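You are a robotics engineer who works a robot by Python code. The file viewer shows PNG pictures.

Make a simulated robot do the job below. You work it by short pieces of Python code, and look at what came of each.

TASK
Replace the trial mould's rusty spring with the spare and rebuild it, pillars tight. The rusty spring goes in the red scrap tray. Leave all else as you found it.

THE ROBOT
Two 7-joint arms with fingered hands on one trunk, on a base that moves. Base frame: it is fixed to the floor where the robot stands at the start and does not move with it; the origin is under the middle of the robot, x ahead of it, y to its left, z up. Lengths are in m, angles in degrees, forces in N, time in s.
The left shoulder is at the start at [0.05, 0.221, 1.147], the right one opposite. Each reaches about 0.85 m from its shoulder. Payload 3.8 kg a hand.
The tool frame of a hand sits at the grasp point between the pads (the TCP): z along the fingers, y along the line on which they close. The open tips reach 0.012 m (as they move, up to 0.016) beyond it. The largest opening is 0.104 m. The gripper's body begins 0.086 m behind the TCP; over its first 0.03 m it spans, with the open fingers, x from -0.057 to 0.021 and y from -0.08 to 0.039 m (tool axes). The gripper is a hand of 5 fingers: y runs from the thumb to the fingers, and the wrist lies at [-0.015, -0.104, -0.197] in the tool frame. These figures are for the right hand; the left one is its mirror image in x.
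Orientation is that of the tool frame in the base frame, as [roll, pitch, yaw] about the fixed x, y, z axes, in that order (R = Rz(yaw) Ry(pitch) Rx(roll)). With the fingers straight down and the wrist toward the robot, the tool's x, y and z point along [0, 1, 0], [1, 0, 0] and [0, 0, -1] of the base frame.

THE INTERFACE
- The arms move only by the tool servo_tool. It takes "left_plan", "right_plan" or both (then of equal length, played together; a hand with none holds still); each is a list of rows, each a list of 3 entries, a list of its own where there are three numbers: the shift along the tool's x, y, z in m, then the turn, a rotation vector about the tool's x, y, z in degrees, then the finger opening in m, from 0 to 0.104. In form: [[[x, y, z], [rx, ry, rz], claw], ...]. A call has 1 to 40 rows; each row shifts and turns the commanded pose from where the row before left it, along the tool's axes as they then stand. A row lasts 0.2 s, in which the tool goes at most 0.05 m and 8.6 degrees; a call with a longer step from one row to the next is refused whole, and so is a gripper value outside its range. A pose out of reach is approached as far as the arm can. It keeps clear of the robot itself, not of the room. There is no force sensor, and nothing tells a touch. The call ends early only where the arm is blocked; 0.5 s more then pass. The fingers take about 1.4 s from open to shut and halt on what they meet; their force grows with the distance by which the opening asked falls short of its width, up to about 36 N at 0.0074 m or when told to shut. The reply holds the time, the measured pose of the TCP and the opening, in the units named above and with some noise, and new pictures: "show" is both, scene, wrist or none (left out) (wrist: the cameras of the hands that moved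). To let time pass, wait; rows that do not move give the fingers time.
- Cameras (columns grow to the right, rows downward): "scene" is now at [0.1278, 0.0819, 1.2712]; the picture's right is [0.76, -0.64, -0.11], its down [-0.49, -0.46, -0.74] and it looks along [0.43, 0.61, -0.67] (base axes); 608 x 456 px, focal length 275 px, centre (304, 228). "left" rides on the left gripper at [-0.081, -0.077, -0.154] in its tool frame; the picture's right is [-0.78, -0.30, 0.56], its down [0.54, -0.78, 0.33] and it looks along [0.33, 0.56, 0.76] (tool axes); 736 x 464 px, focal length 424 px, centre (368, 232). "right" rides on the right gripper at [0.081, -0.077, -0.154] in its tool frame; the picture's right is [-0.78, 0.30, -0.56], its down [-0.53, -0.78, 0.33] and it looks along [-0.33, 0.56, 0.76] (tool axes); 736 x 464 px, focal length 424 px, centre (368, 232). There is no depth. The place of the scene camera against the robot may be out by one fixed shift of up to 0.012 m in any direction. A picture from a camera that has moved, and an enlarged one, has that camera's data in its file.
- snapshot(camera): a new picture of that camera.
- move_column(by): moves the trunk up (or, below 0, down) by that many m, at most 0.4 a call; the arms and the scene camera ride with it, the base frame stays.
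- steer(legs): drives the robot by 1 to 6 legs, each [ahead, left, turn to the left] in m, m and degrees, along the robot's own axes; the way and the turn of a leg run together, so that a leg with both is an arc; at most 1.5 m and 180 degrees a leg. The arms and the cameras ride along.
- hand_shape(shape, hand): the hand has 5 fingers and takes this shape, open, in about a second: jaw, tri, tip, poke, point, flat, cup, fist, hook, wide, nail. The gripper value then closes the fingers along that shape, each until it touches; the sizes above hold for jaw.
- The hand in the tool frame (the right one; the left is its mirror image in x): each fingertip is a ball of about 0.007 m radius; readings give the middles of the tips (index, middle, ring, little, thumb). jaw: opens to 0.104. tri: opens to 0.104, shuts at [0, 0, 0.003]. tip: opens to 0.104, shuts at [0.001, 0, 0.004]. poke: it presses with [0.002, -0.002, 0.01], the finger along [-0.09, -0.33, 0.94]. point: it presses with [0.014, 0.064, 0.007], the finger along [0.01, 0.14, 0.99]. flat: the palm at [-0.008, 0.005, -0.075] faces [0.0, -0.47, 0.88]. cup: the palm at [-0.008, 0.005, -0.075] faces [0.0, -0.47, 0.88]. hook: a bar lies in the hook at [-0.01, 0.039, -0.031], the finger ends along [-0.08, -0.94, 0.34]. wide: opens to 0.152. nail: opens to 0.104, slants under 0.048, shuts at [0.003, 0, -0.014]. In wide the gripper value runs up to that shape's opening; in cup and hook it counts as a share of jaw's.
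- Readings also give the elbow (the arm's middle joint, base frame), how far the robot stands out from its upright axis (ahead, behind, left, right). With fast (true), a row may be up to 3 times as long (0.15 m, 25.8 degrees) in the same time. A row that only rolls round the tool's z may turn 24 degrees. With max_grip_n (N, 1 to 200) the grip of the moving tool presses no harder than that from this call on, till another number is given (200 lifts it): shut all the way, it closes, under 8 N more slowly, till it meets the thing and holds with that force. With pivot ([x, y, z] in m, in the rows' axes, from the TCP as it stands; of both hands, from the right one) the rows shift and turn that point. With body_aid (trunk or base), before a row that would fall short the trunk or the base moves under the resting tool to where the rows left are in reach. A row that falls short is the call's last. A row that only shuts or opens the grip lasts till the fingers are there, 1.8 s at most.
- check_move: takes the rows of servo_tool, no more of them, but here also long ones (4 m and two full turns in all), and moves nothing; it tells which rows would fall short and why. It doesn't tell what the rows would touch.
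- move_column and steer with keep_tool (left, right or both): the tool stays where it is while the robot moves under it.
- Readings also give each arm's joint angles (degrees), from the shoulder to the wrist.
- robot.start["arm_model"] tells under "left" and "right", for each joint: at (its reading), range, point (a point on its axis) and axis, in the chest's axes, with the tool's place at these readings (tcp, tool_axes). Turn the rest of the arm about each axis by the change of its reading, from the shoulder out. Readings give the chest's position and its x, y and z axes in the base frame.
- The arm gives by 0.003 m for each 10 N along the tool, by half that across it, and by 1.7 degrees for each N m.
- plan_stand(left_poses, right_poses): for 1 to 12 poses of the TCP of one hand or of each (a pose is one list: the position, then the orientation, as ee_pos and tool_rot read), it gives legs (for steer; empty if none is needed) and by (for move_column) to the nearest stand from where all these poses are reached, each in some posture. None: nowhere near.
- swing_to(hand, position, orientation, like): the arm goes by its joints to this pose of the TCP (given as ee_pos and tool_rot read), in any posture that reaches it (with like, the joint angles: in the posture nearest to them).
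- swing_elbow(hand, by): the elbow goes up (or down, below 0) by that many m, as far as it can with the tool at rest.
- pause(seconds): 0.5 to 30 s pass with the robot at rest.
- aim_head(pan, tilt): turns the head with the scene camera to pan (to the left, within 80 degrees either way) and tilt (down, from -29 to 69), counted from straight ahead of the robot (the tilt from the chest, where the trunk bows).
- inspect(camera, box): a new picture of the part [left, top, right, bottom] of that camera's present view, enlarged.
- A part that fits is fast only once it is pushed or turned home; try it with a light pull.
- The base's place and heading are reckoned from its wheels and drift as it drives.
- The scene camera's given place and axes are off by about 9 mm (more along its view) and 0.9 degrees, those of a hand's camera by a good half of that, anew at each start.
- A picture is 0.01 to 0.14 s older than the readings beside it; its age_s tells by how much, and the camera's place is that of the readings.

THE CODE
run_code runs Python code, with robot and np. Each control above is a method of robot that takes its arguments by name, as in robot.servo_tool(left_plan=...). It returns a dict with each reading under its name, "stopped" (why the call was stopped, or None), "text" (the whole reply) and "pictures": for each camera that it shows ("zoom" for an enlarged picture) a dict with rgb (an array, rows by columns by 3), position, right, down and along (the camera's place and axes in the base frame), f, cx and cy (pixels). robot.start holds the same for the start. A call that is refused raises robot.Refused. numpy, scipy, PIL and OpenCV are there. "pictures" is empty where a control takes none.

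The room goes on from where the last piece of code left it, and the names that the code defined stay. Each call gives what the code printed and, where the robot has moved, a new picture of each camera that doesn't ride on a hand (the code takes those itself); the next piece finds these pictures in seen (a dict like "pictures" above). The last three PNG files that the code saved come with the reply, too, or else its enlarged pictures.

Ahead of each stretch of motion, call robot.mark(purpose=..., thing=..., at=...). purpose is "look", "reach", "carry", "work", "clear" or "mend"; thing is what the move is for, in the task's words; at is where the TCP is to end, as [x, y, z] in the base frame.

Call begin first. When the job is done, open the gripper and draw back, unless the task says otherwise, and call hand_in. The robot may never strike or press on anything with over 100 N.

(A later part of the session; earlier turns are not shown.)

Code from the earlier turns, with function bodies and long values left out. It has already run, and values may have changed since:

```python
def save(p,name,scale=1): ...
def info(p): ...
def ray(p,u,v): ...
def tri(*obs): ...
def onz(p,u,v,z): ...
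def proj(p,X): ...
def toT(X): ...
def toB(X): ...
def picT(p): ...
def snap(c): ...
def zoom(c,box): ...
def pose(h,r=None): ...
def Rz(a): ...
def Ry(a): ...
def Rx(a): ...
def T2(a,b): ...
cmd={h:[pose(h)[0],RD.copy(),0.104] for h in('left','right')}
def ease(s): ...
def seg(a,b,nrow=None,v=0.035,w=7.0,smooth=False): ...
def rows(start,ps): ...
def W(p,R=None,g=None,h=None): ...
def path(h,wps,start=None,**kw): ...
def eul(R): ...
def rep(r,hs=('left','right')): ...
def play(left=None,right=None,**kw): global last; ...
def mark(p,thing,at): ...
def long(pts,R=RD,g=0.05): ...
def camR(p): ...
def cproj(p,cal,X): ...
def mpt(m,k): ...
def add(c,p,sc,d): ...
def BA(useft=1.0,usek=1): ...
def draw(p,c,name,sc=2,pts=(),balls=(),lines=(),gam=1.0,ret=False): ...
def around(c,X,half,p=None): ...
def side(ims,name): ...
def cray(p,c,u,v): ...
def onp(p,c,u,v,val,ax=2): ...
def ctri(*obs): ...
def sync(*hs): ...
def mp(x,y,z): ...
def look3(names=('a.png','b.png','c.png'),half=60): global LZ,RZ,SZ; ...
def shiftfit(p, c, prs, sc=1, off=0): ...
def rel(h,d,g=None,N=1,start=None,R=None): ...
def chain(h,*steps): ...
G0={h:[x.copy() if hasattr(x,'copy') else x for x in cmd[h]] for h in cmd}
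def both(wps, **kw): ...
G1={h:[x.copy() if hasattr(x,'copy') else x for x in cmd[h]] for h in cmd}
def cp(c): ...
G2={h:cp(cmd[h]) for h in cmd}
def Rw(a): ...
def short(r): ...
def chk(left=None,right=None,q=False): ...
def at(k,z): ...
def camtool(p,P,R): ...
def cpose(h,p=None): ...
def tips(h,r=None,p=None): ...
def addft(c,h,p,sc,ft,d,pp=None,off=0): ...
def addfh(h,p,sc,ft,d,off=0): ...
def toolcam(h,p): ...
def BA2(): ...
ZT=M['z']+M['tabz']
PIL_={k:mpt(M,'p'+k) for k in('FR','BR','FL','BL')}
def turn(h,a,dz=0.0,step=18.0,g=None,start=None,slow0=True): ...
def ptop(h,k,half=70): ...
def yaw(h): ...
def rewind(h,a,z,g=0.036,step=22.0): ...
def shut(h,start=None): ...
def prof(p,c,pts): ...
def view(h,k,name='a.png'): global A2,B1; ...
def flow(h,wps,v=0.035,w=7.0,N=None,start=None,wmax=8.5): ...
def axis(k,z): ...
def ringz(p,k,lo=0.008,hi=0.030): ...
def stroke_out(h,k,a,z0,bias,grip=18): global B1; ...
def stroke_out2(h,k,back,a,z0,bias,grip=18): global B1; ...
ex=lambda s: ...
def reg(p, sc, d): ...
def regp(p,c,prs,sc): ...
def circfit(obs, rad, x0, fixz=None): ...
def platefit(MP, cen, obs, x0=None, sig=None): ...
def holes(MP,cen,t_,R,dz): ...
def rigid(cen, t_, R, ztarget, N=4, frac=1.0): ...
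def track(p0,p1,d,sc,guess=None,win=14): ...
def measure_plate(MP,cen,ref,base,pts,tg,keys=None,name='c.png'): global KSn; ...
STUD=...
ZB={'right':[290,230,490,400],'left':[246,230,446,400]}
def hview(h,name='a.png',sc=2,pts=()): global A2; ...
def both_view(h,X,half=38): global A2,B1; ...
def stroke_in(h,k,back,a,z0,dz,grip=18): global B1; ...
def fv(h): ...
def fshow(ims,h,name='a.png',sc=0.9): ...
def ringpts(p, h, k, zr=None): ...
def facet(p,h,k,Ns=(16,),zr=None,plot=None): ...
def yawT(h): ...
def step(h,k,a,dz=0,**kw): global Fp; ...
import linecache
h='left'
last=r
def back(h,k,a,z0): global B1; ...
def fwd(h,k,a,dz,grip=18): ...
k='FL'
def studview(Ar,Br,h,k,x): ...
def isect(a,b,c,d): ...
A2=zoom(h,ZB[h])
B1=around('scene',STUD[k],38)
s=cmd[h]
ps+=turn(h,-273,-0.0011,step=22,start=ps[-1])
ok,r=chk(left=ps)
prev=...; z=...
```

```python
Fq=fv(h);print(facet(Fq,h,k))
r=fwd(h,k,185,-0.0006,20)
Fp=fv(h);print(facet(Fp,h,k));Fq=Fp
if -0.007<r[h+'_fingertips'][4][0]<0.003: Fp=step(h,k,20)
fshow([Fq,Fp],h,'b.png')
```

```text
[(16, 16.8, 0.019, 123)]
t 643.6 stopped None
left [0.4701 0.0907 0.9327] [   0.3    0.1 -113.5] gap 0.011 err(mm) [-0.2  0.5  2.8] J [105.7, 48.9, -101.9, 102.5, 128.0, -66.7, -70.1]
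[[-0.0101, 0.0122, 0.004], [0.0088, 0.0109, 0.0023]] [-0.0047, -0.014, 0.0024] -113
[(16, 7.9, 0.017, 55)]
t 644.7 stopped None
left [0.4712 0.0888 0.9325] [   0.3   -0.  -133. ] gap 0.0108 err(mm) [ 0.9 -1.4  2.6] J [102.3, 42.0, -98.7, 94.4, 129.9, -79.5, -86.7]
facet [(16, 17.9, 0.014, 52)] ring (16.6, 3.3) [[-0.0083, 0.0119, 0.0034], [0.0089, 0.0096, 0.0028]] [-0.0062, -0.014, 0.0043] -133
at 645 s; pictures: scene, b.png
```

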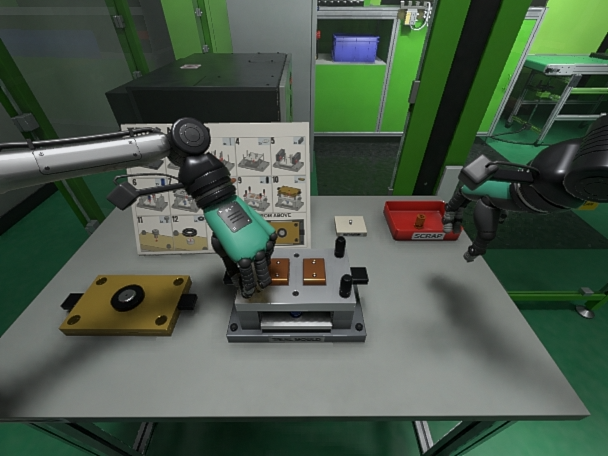

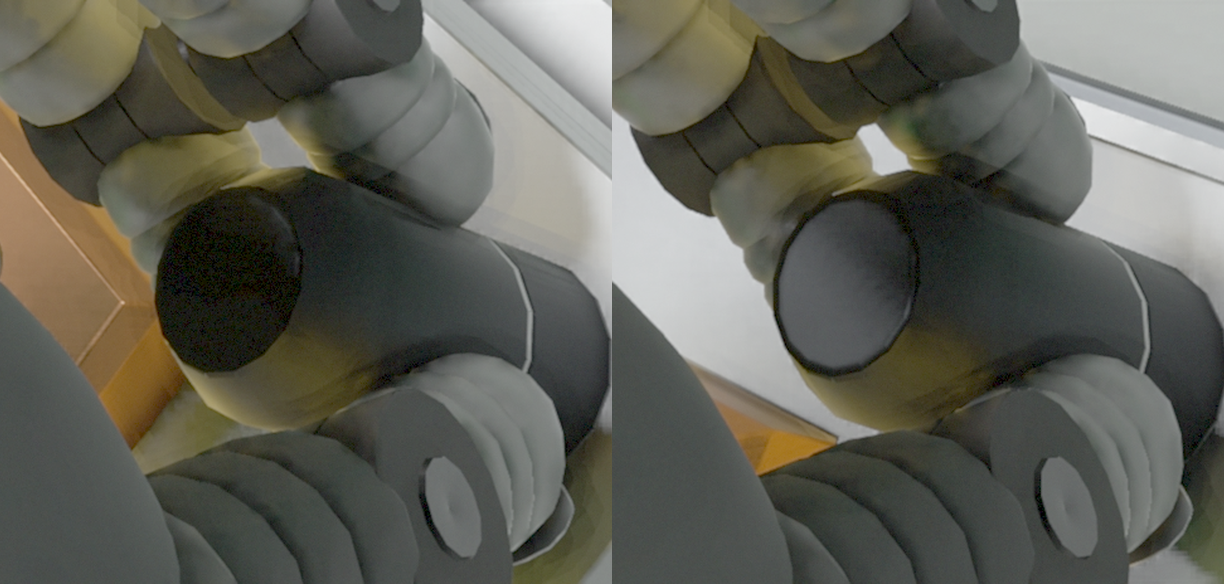

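```python
Fq=Fp;Fp=step(h,k,20)
fshow([Fq,Fp],h,'b.png')
```

```text
t 645.7 stopped None
left [0.4721 0.0886 0.933 ] [   0.5   -0.4 -153.1] gap 0.0107 err(mm) [ 1.8 -1.6  3.1] J [100.5, 34.9, -96.7, 87.3, 129.0, -92.2, -102.1]
facet [(16, 11.2, 0.014, 60)] ring (20.1, 7.8) [[-0.009, 0.0134, 0.0042], [0.0089, 0.0094, 0.0038]] [-0.0055, -0.0137, 0.0016] -153
at 646 s; pictures: scene, b.png
```

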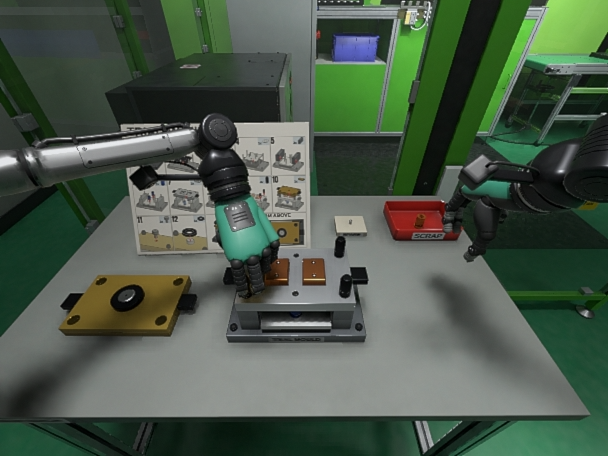

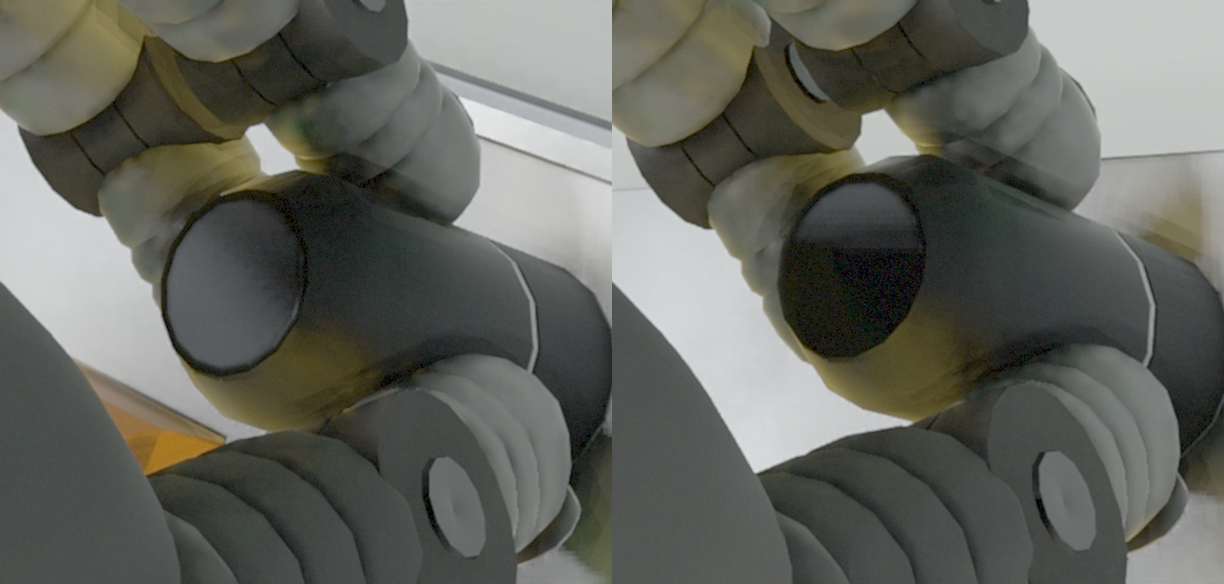

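```python
Fq=Fp;Fp=step(h,k,19)
fshow([Fq,Fp],h,'b.png')
```

```text
t 646.6 stopped None
left [0.47   0.0878 0.9317] [   0.6   -0.1 -171.9] gap 0.0107 err(mm) [-0.3 -2.4  1.8] J [101.1, 29.1, -97.2, 83.6, 126.6, -101.3, -116.3]
facet [(16, 8.5, 0.015, 44)] ring (21.0, 2.5) [[-0.0089, 0.0142, 0.0038], [0.0101, 0.007, 0.0017]] [-0.0093, -0.0123, 0.0029] -172
at 647 s; pictures: scene, b.png
```

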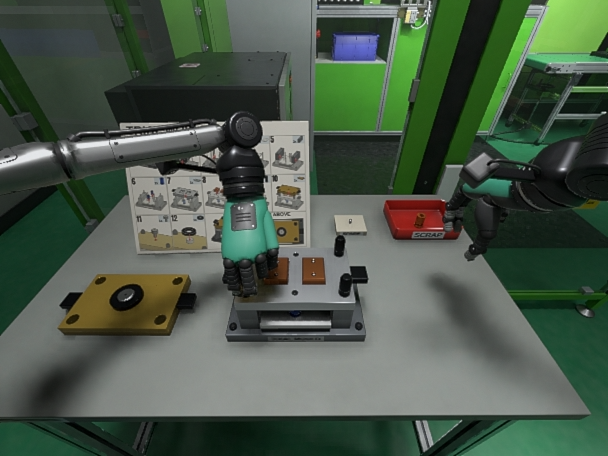

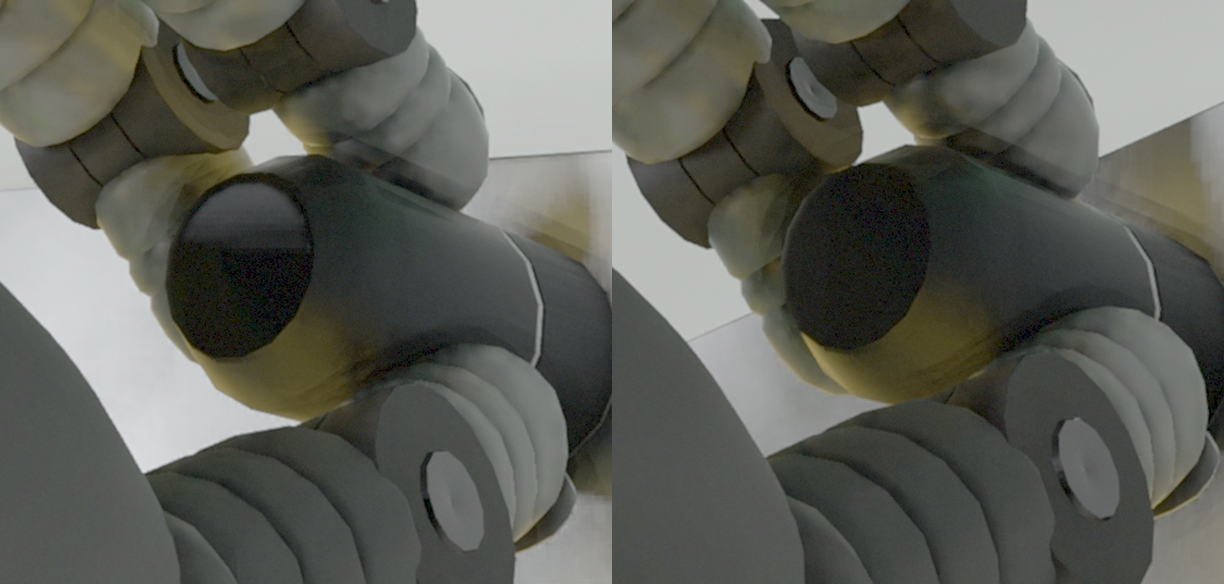

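```python
mark('clear','front left pillar',axis(k,0.975))
ps=chain(h,((0,0,0),0.034,1),((0,0,0.018),0.036,1),((0,0,0.027),0.036,2))
r=play(left=ps)
Fa=around(h,at(k,0.93),48);print(facet(Fa,h,k),r['left_fingertips'])
B1=around('scene',at(k,0.93),38);print(ringz(B1,k,0.011,0.024))
side([draw(Fa,h,0,1.25,gam=.5,ret=1),draw(B1,'scene',0,1.27,gam=.6,pts=[PIL_[k]],ret=1)],'a.png')
SGp=around('scene',np.array([0.516,0.339,0.827]),56);draw(SGp,'scene','b.png',2,gam=.7)
print(G0,G1,G2)
```

```text
t 648.7 stopped None
left [0.4687 0.0902 0.9772] [   0.3    0.  -172.5] gap 0.0365 err(mm) [-1.6  0.   2.3] J [105.3, 29.2, -95.6, 83.9, 130.0, -105.2, -114.2]
[(16, 8.4, 0.014, 120)] [[-0.0078, 0.0248, 0.0041], [0.0093, 0.0253, 0.0034], [0.0249, -0.0064, -0.0554], [0.0369, -0.008, -0.0614], [0.0001, -0.026, 0.0024]]
(13.3, 29.9)
{'left': [array([0.5145, 0.1241, 0.926 ]), array([[-0.0038,  1.    ,  0.    ],
       [ 1.    ,  0.0038,  0.    ],
       [ 0.    ,  0.    , -1.    ]]), 0.0], 'right': [array([ 0.5171, -0.1094,  0.9245]), array([[-0.0038,  1.    ,  0.    ],
       [ 1.    ,  0.0038,  0.    ],
       [ 0.    ,  0.    , -1.    ]]), 0.0]} {'left': [array([0.5145, 0.1241, 0.993 ]), array([[-0.0038,  1.    ,  0.    ],
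       [ 1.    ,  0.0038,  0.    ],
       [ 0.    ,  0.    , -1.    ]]), 0.0], 'right': [array([ 0.5171, -0.1094,  0.9915]), array([[-0.0038,  1.    ,  0.    ],
       [ 1.    ,  0.0038,  0.    ],
       [ 0.    ,  0.    , -1.    ]]), 0.0]} {'left': [array([0.5145, 0.4541, 0.8195]), array([[-0.0038,  1.    ,  0.    ],
       [ 1.    ,  0.0038,  0.    ],
       [ 0.    ,  0.    , -1.    ]]), 0.0], 'right': [array([0.5171, 0.2206, 0.818 ]), array([[-0.0038,  1.    ,  0.    ],
       [ 1.    ,  0.0038,  0.    ],
       [ 0.    ,  0.    , -1.    ]]), 0.0]}
at 649 s; pictures: scene, a.png, b.png
```

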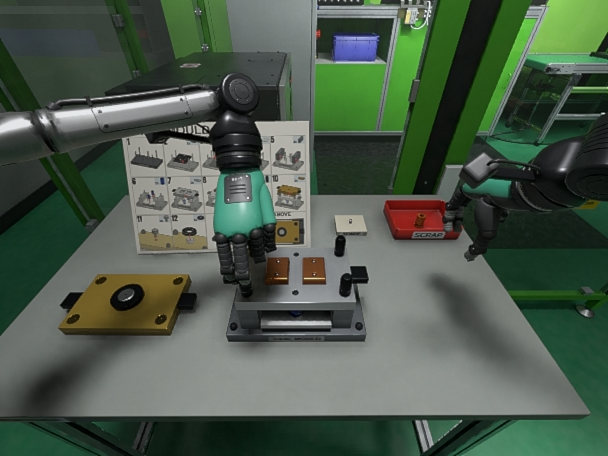

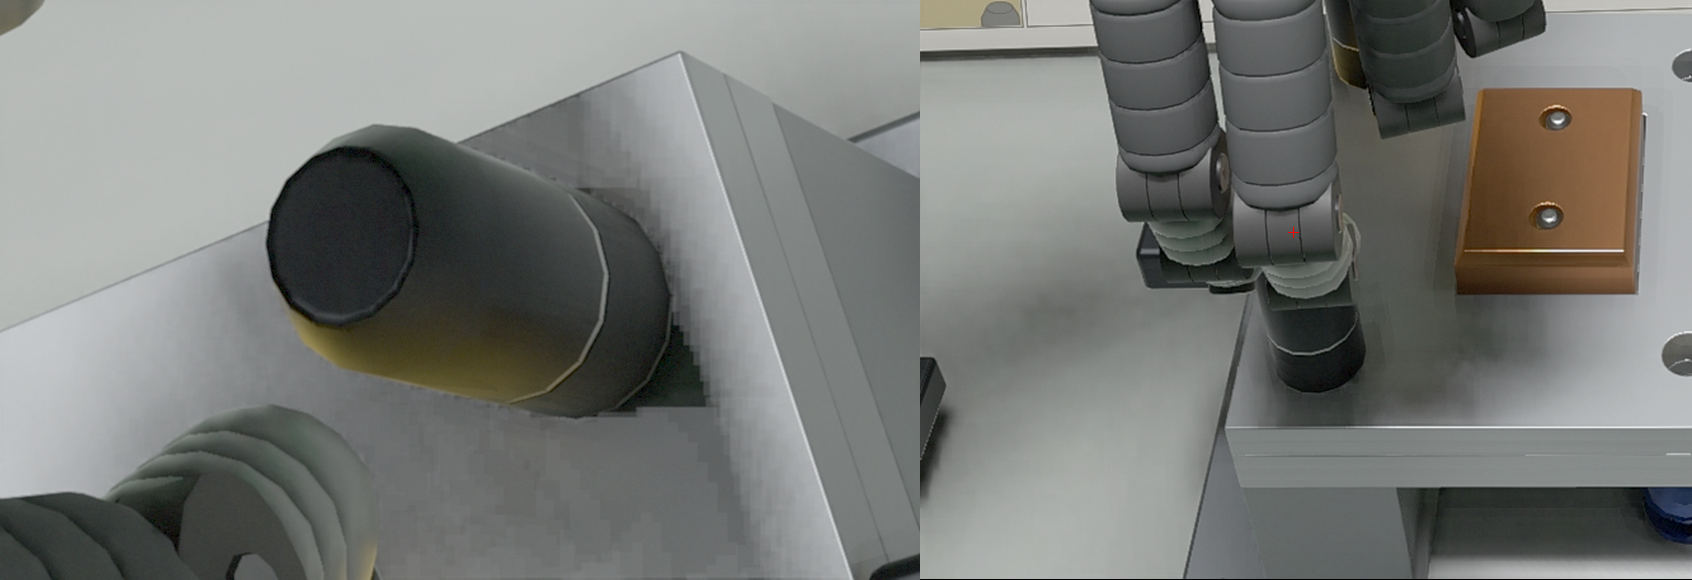

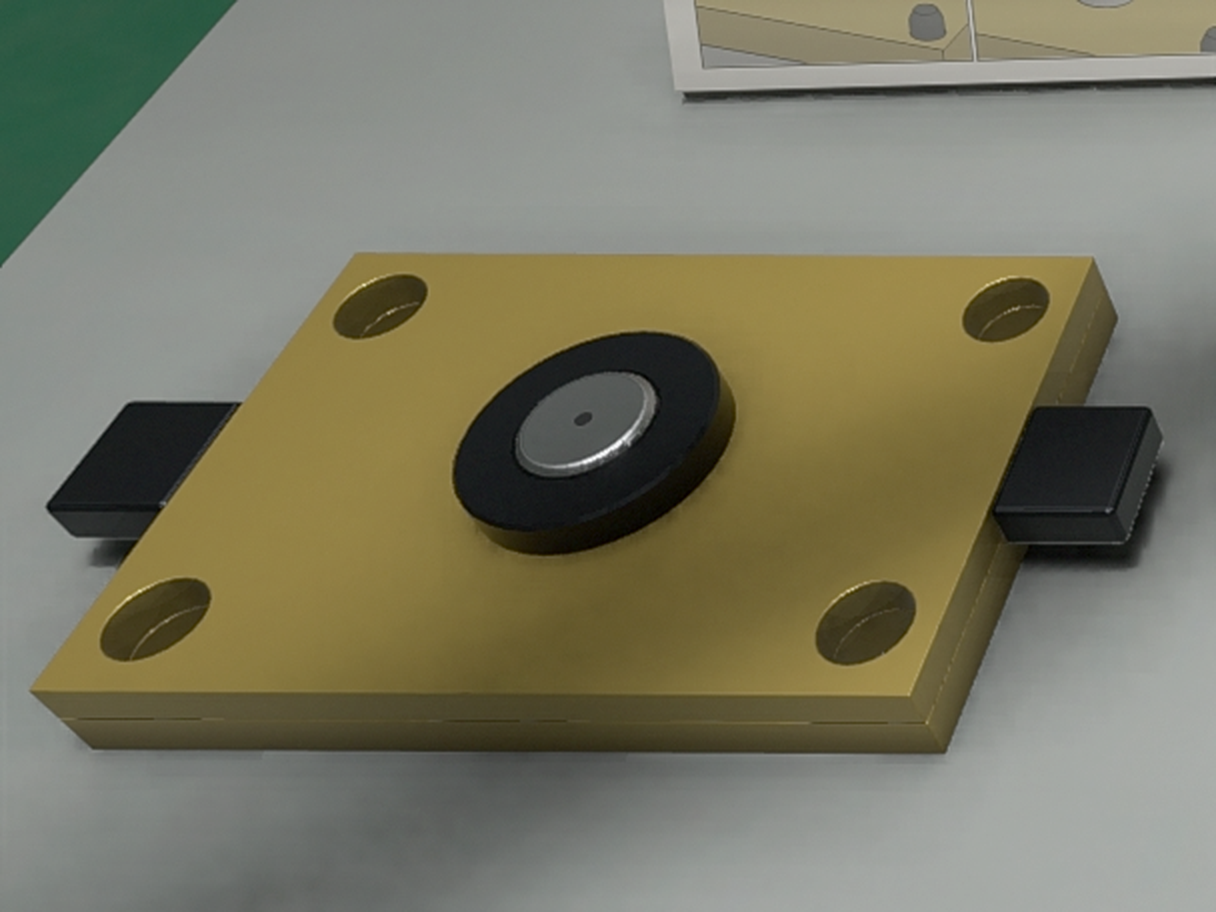

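```python
zt=ZT+0.0257
cs={n:onp(SGp,'scene',u/2,v/2,zt) for n,(u,v) in dict(BL=(356,252),BR=(1091,257),FL=(31,690),FR=(911,696)).items()}
print(cs);gc=np.mean(list(cs.values()),0);print(gc,np.degrees(np.arctan2(-(cs['FL']+cs['BL']-cs['FR']-cs['BR'])[0],(cs['FL']+cs['BL']-cs['FR']-cs['BR'])[1])))
for n,uv in dict(rB=(1151,407),rF=(1113,513),lB=(128,402),lF=(47,506)).items():print(n,onp(SGp,'scene',uv[0]/2,uv[1]/2,zt)-gc)
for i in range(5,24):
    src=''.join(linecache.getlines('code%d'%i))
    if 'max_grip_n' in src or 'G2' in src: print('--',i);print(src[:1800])
```

```text
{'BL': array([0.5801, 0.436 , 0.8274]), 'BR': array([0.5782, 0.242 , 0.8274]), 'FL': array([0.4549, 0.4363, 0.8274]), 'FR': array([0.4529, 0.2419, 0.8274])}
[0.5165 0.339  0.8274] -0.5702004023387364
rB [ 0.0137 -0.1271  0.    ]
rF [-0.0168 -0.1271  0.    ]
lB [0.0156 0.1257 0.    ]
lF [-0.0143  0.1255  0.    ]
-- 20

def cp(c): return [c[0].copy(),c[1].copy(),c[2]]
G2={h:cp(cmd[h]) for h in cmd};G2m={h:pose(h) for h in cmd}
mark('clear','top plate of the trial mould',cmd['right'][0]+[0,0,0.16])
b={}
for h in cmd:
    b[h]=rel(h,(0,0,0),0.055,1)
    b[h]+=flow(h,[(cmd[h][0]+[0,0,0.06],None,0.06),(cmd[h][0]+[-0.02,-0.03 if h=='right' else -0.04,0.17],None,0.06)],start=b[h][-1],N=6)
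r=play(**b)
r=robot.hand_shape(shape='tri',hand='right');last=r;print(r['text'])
at 649 s; pictures: none, as the robot has not moved
```

```python
DG2=0.114
GP={'left':np.array([0.5173,0.339+DG2,0.8200]),'right':np.array([0.5153,0.339-DG2,0.8200])}
mark('reach','top plate of the trial mould',GP['right'])
for hh in('left','right'):
    r=robot.hand_shape(shape='jaw',hand=hh);last=r;cmd[hh][2]=0.104
Rg=Rw(-0.45)
pl=flow('left',[((0.485,0.14,0.985),Rw(-138),0.085),((0.52,0.27,0.975),Rw(-80),0.06),((0.53,0.39,0.935),Rw(-32),0.055),((GP['left'][0],GP['left'][1]-0.003,0.885),Rw(-6),0.055),((*GP['left'][:2],0.852),Rg,0.055)],v=0.035,w=8,wmax=8.55)
N=len(pl)
pr=flow('right',[((0.52,-0.16,0.99),None,0.07),((0.518,0.0,0.992),None,0.055),((0.516,0.14,0.985),None,0.055),((GP['right'][0],0.212,0.93),Rg,0.055),((*GP['right'][:2],0.852),Rg,0.055)],N=N)
print(N,[round(float(np.linalg.norm(a[0]-b[0])),3) for a,b in zip(pl,pr)])
print([np.round(b[0],3).tolist() for b in pr])
ok,r=chk(left=pl,right=pr)
```

```text
24 [0.346, 0.331, 0.317, 0.303, 0.29, 0.279, 0.269, 0.26, 0.252, 0.245, 0.239, 0.231, 0.224, 0.217, 0.212, 0.208, 0.205, 0.199, 0.197, 0.206, 0.22, 0.227, 0.228, 0.228]
[[0.52, -0.249, 0.982], [0.52, -0.223, 0.985], [0.52, -0.198, 0.988], [0.52, -0.173, 0.99], [0.52, -0.147, 0.99], [0.52, -0.122, 0.991], [0.52, -0.097, 0.991], [0.519, -0.071, 0.992], [0.519, -0.046, 0.992], [0.518, -0.02, 0.992], [0.518, 0.005, 0.992], [0.518, 0.031, 0.992], [0.517, 0.057, 0.991], [0.517, 0.083, 0.99], [0.516, 0.109, 0.988], [0.516, 0.133, 0.986], [0.516, 0.156, 0.981], [0.516, 0.18, 0.967], [0.515, 0.201, 0.948], [0.515, 0.213, 0.928], [0.515, 0.219, 0.906], [0.515, 0.223, 0.88], [0.515, 0.225, 0.861], [0.515, 0.225, 0.852]]
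every row is in reach
at 651 s; pictures: scene
```

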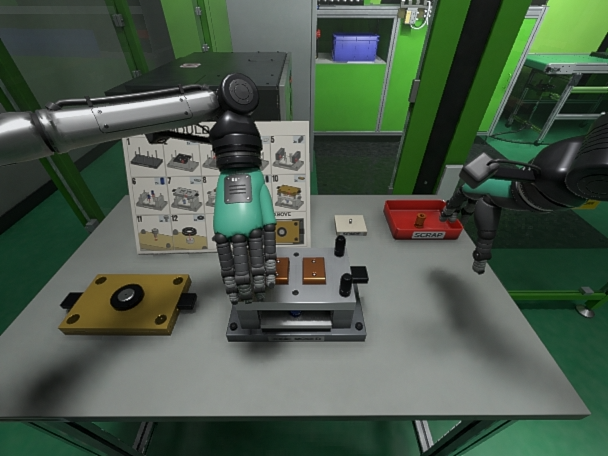

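```python
pr=flow('right',[((0.52,-0.16,0.99),None,0.07),((0.518,0.0,0.992),None,0.055),((0.516,0.14,0.985),None,0.055),((GP['right'][0],0.212,0.93),Rg,0.055),((*GP['right'][:2],0.852),Rg,0.055)],N=N+4)
pl2=pl+[pl[-1]]*4
print([round(float(b[0][1]-a[0][1]),3) for a,b in zip(pr,pl2)])
ok,r=chk(left=pl2,right=pr)
if ok:
    play(left=pl2,right=pr,max_grip_n=200)
    RZ=zoom('right',[180,170,560,464]);LZ=zoom('left',[176,170,556,464])
    def tabpts(s): return [np.array([gc[0]+dx+0.008*s*0.12,gc[1]+s*dy,zt]) for dx in(-0.015,0.015) for dy in(0.0976,0.1268)]
    draw(LZ,'left','a.png',2,gam=.6,pts=tabpts(1));draw(RZ,'right','b.png',2,gam=.6,pts=tabpts(-1))
    for hh,P in(('left',LZ),('right',RZ)):print(hh,cpose(hh,P)[0])
```

```text
[0.345, 0.333, 0.323, 0.314, 0.305, 0.298, 0.292, 0.288, 0.284, 0.281, 0.278, 0.275, 0.272, 0.269, 0.266, 0.264, 0.262, 0.26, 0.259, 0.261, 0.26, 0.253, 0.243, 0.237, 0.233, 0.229, 0.228, 0.228]
every row is in reach
t 658.8 stopped None
left [0.517  0.4525 0.8547] [ 0.1  0.  -1. ] gap 0.0548 err(mm) [-0.3 -0.5  2.7] J [104.9, 94.2, -112.0, 107.1, 73.0, -39.9, 19.2]
right [0.5164 0.2239 0.8532] [ 0.1 -0.2 -0.2] gap 0.0549 err(mm) [ 1.1 -1.1  1.2] J [86.7, -15.6, -95.5, 69.6, -137.1, 83.1, -89.0]
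left [0.5172 0.4517 0.8556]
right [0.516  0.2241 0.8528]
at 659 s; pictures: scene, a.png, b.png
```

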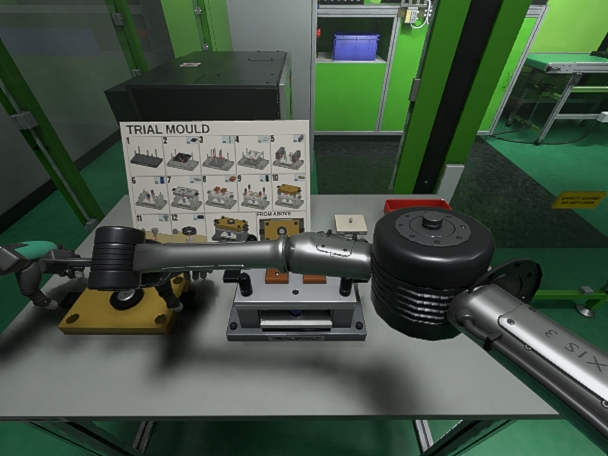

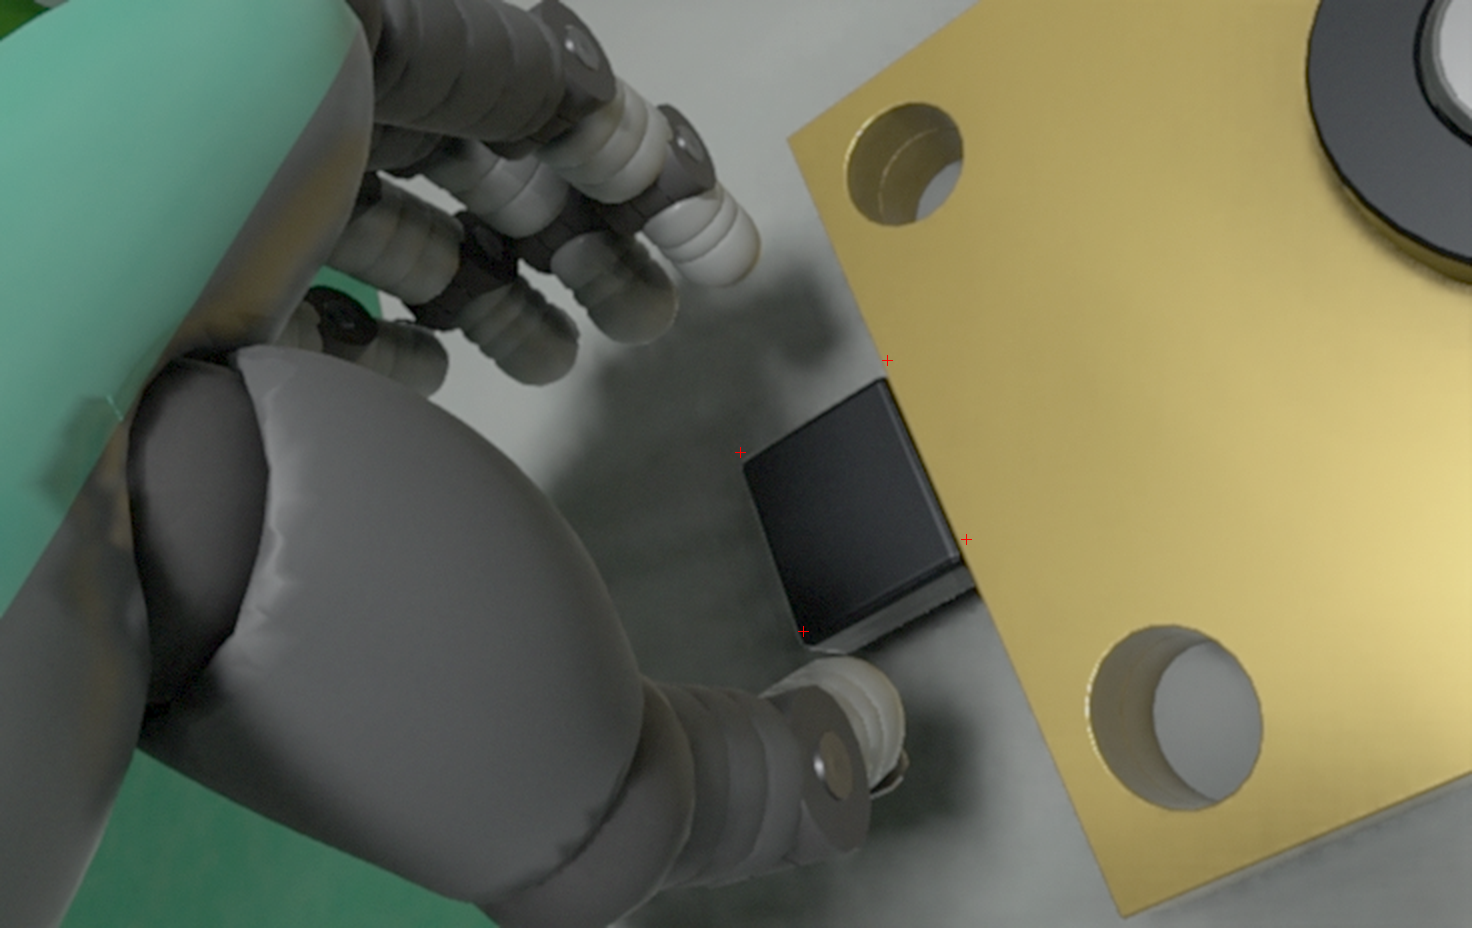

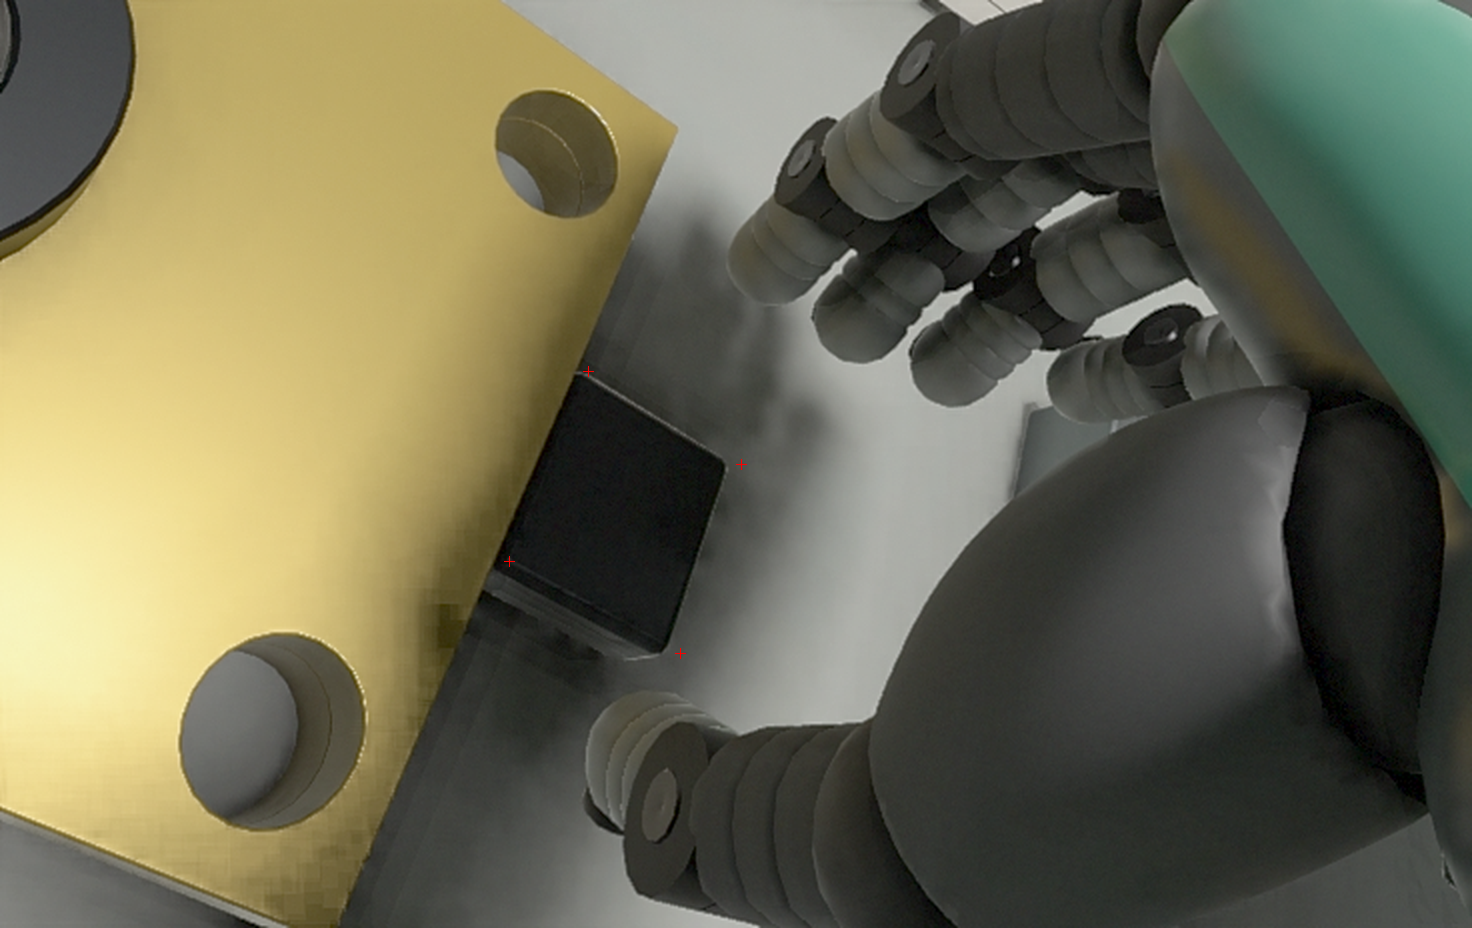

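```python
TL=np.array([onp(LZ,'left',u/2,v/2,zt) for u,v in[(885,378),(743,464),(806,646),(961,553)]]);TR=np.array([onp(RZ,'right',u/2,v/2,zt) for u,v in[(578,373),(728,465),(666,650),(497,562)]])
print(TL,TL.mean(0)-cpose('left',LZ)[0]);print(TR,TR.mean(0)-cpose('right',RZ)[0])
print([onp(LZ,'left',u/2,v/2,zt) for u,v in[(787,139),(1124,917)]],onp(RZ,'right',678/2,129/2,zt))
print(toT(last['right_elbow']),toT(last['left_elbow']),last['left_fingertips'],last['right_fingertips'])
```

```text
[[0.5301 0.4381 0.8274]
 [0.5306 0.466  0.8274]
 [0.5004 0.4662 0.8274]
 [0.5012 0.4382 0.8274]] [-0.0016  0.0004 -0.0282]
[[0.5295 0.2428 0.8274]
 [0.5293 0.2145 0.8274]
 [0.5    0.2146 0.8274]
 [0.4998 0.2431 0.8274]] [-0.0014  0.0047 -0.0254]
[array([0.5779, 0.437 , 0.8274]), array([0.4534, 0.4377, 0.8274])] [0.5765 0.2432 0.8274]
[ 0.3611 -0.1121  1.0908] [0.0977 0.5139 1.1358] [[-0.0061, 0.0344, 0.0039], [0.0105, 0.0357, 0.0038], [0.0279, 0.0357, 0.0017], [0.0433, 0.0371, -0.0114], [0.0004, -0.0353, 0.0027]] [[0.0062, 0.0347, 0.0041], [-0.0108, 0.0349, 0.0041], [-0.0264, 0.0351, 0.0009], [-0.0424, 0.0371, -0.0122], [0.0001, -0.0345, 0.0025]]
at 659 s; pictures: none, as the robot has not moved
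```

```python
tl=np.array([0.5173-0.0013,0.453+0.0015,0.8186]);tr=np.array([0.5153-0.0011,0.225+0.0018,0.8193])
b={}
for hh,t_ in(('left',tl),('right',tr)):
    ps=flow(hh,[(t_+[0,0,0.014],None,0.05),(t_,None,0.046)],N=5)
    ps+=rel(hh,(0,0,0),0.04,1,start=ps[-1]);ps+=shut(hh,ps[-1]);b[hh]=ps
r=play(**b,max_grip_n=200);print(r['left_fingertips'],r['right_fingertips'])
look3()
```

```text
t 661.5 stopped None
left [0.5194 0.4527 0.8206] [ 0.2 -0.1 -1. ] gap 0.0269 err(mm) [ 3.4 -1.8  2. ] J [101.3, 91.6, -114.6, 104.3, 70.5, -33.8, 21.6]
right [0.513  0.2286 0.8215] [ 0.  -0.4 -0.6] gap 0.0263 err(mm) [-1.2  1.8  2.2] J [82.3, -17.2, -97.0, 66.0, -140.7, 81.0, -88.4]
[[-0.0053, 0.0228, 0.0031], [0.0116, 0.0232, 0.0029], [0.0284, 0.019, 0.0008], [0.0428, 0.0206, -0.0119], [-0.0002, -0.0182, 0.0021]] [[0.0077, 0.0217, 0.0036], [-0.0101, 0.0236, 0.0027], [-0.0276, 0.0175, 0.001], [-0.0429, 0.0201, -0.012], [0.0008, -0.018, 0.0023]]
at 661 s; pictures: scene, a.png
```

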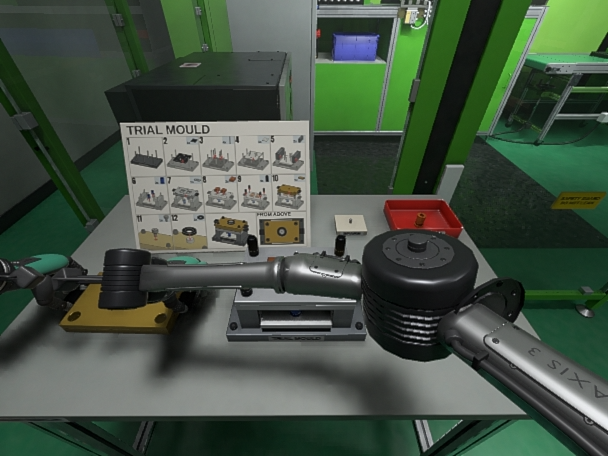

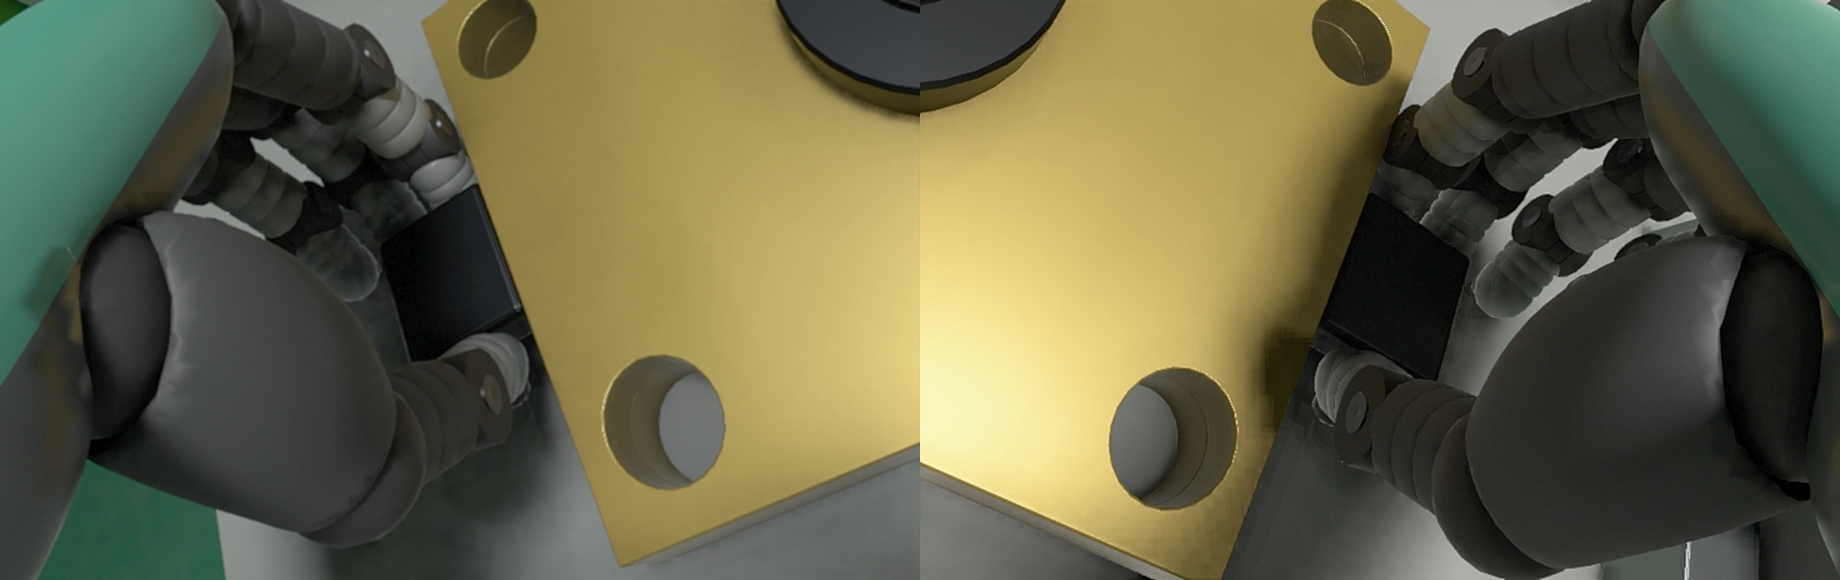

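```python
LZ0,RZ0=LZ,RZ
GC0=np.array([0.5152,0.3402,zt]);H0={hh:cp(cmd[hh]) for hh in cmd}
def platepose(hh,d,a):
    p,Q,g=H0[hh];return (GC0+np.array(d)+Rz(a)@(p-GC0),Rz(a)@Q,0.0)
mark('carry','top plate of the trial mould',H0['right'][0]+[0.0005,-0.3307,0.1062])
b={hh:flow(hh,[platepose(hh,(0,0,0.012),0),platepose(hh,(0,0,0.05),0)],N=6) for hh in cmd}
r=play(**b);print(r['left_fingertips'],r['right_fingertips'])
look3()
```

```text
t 663.8 stopped None
left [0.5208 0.4548 0.8701] [ 0.1  0.3 -1.1] gap 0.0261 err(mm) [4.8 0.3 1.5] J [104.0, 94.5, -108.4, 107.4, 74.8, -42.5, 17.8]
right [0.5127 0.2262 0.8696] [ 0.  -0.1 -0.6] gap 0.0261 err(mm) [-1.5 -0.6  0.3] J [87.3, -15.7, -93.1, 70.5, -137.1, 85.6, -89.8]
[[-0.0069, 0.0226, 0.0039], [0.0111, 0.0245, 0.004], [0.0281, 0.0176, 0.0008], [0.0429, 0.0205, -0.0116], [0.0003, -0.0166, 0.002]] [[0.0062, 0.0238, 0.0043], [-0.0094, 0.0236, 0.0029], [-0.0276, 0.0175, 0.001], [-0.0429, 0.0201, -0.012], [0.0017, -0.0171, 0.0018]]
at 664 s; pictures: scene, a.png
```

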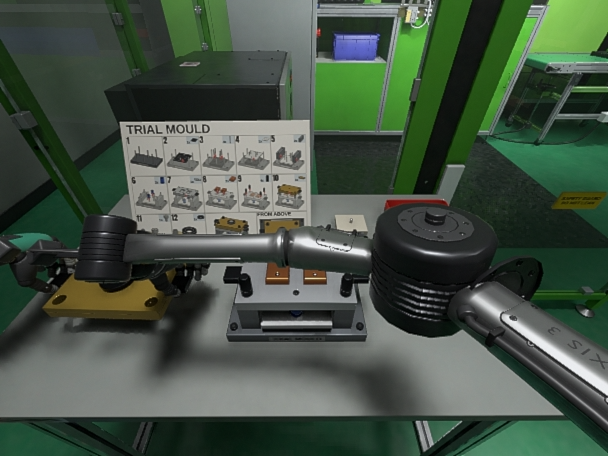

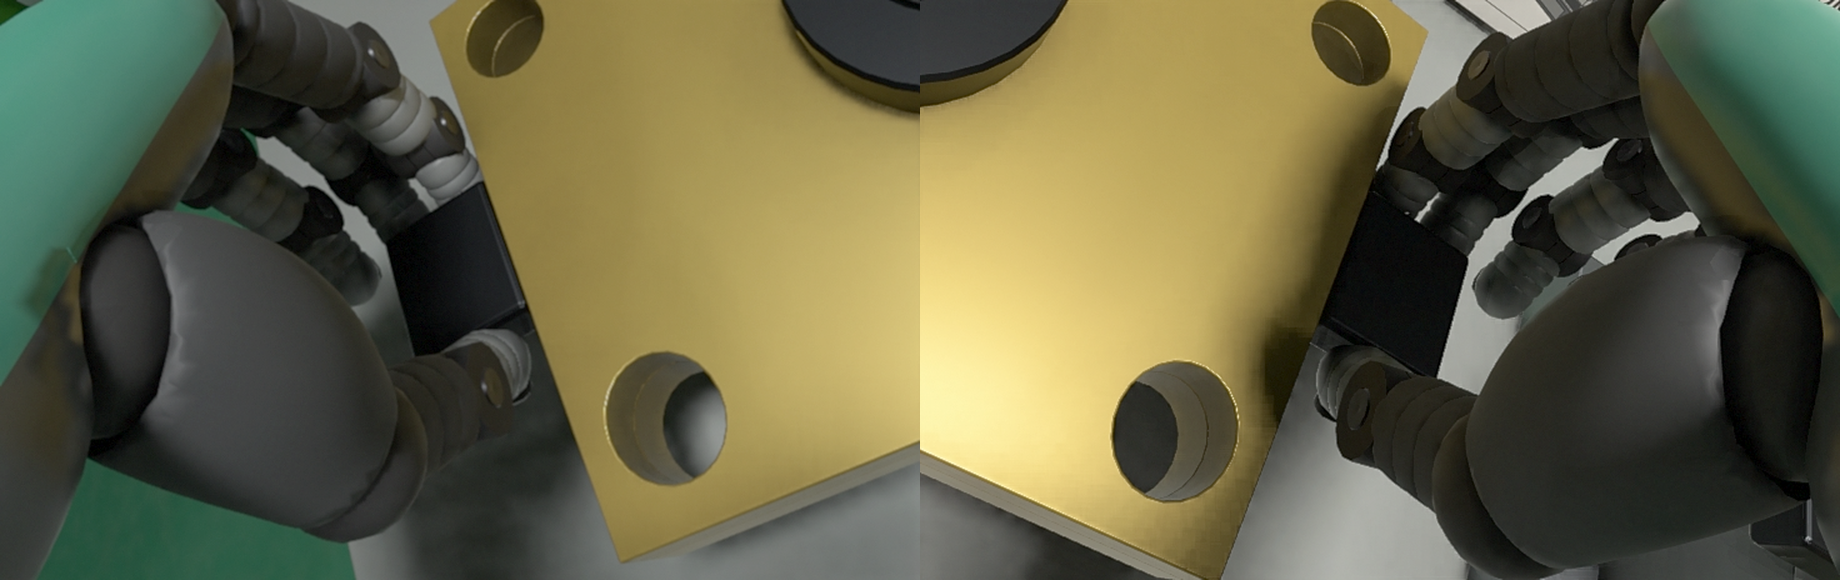

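```python
W_=[((0,-0.004,0.10),0.1),((-0.0005,-0.04,0.158),0.3),((-0.001,-0.12,0.172),0.6),((-0.0015,-0.26,0.172),0.9),((-0.002,-0.3307,0.160),1.0)]
b={hh:flow(hh,[platepose(hh,d,a) for d,a in W_],N=19) for hh in cmd}
print([np.round(p[0],3).tolist() for p in b['right']])
ok,r=chk(**b)
if ok:
    r=play(**b);print(r['left_fingertips'],r['right_fingertips'])
    look3()
    GS=zoom('scene',[195,190,405,348]);draw(GS,'scene','b.png',2.5,gam=.7)
```

```text
[[0.514, 0.227, 0.88], [0.514, 0.225, 0.904], [0.514, 0.221, 0.927], [0.514, 0.211, 0.951], [0.514, 0.196, 0.971], [0.514, 0.179, 0.98], [0.514, 0.157, 0.986], [0.514, 0.132, 0.99], [0.514, 0.107, 0.991], [0.514, 0.084, 0.991], [0.514, 0.06, 0.991], [0.514, 0.037, 0.991], [0.514, 0.013, 0.991], [0.514, -0.011, 0.991], [0.514, -0.034, 0.991], [0.514, -0.058, 0.989], [0.514, -0.081, 0.985], [0.514, -0.097, 0.981], [0.514, -0.104, 0.979]]
every row is in reach
t 668.1 stopped None
left [0.5134 0.1215 0.98  ] [0.  0.  0.3] gap 0.0257 err(mm) [ 1.4 -2.3  1.4] J [113.3, 54.0, -99.4, 127.8, 62.5, -77.4, 78.2]
right [ 0.5156 -0.1038  0.9816] [0.3 0.  0.5] gap 0.025 err(mm) [1.4 0.1 2.3] J [97.3, 51.2, -82.8, 126.6, -122.3, 85.4, -105.1]
[[-0.0052, 0.023, 0.0039], [0.0103, 0.0233, 0.0038], [0.0281, 0.0176, 0.0008], [0.0429, 0.0205, -0.0116], [0.0004, -0.018, 0.0018]] [[0.0062, 0.0238, 0.0043], [-0.0094, 0.0236, 0.0029], [-0.0276, 0.0175, 0.001], [-0.0429, 0.0201, -0.012], [-0.0007, -0.0181, 0.0024]]
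at 668 s; pictures: scene, a.png, b.png
```

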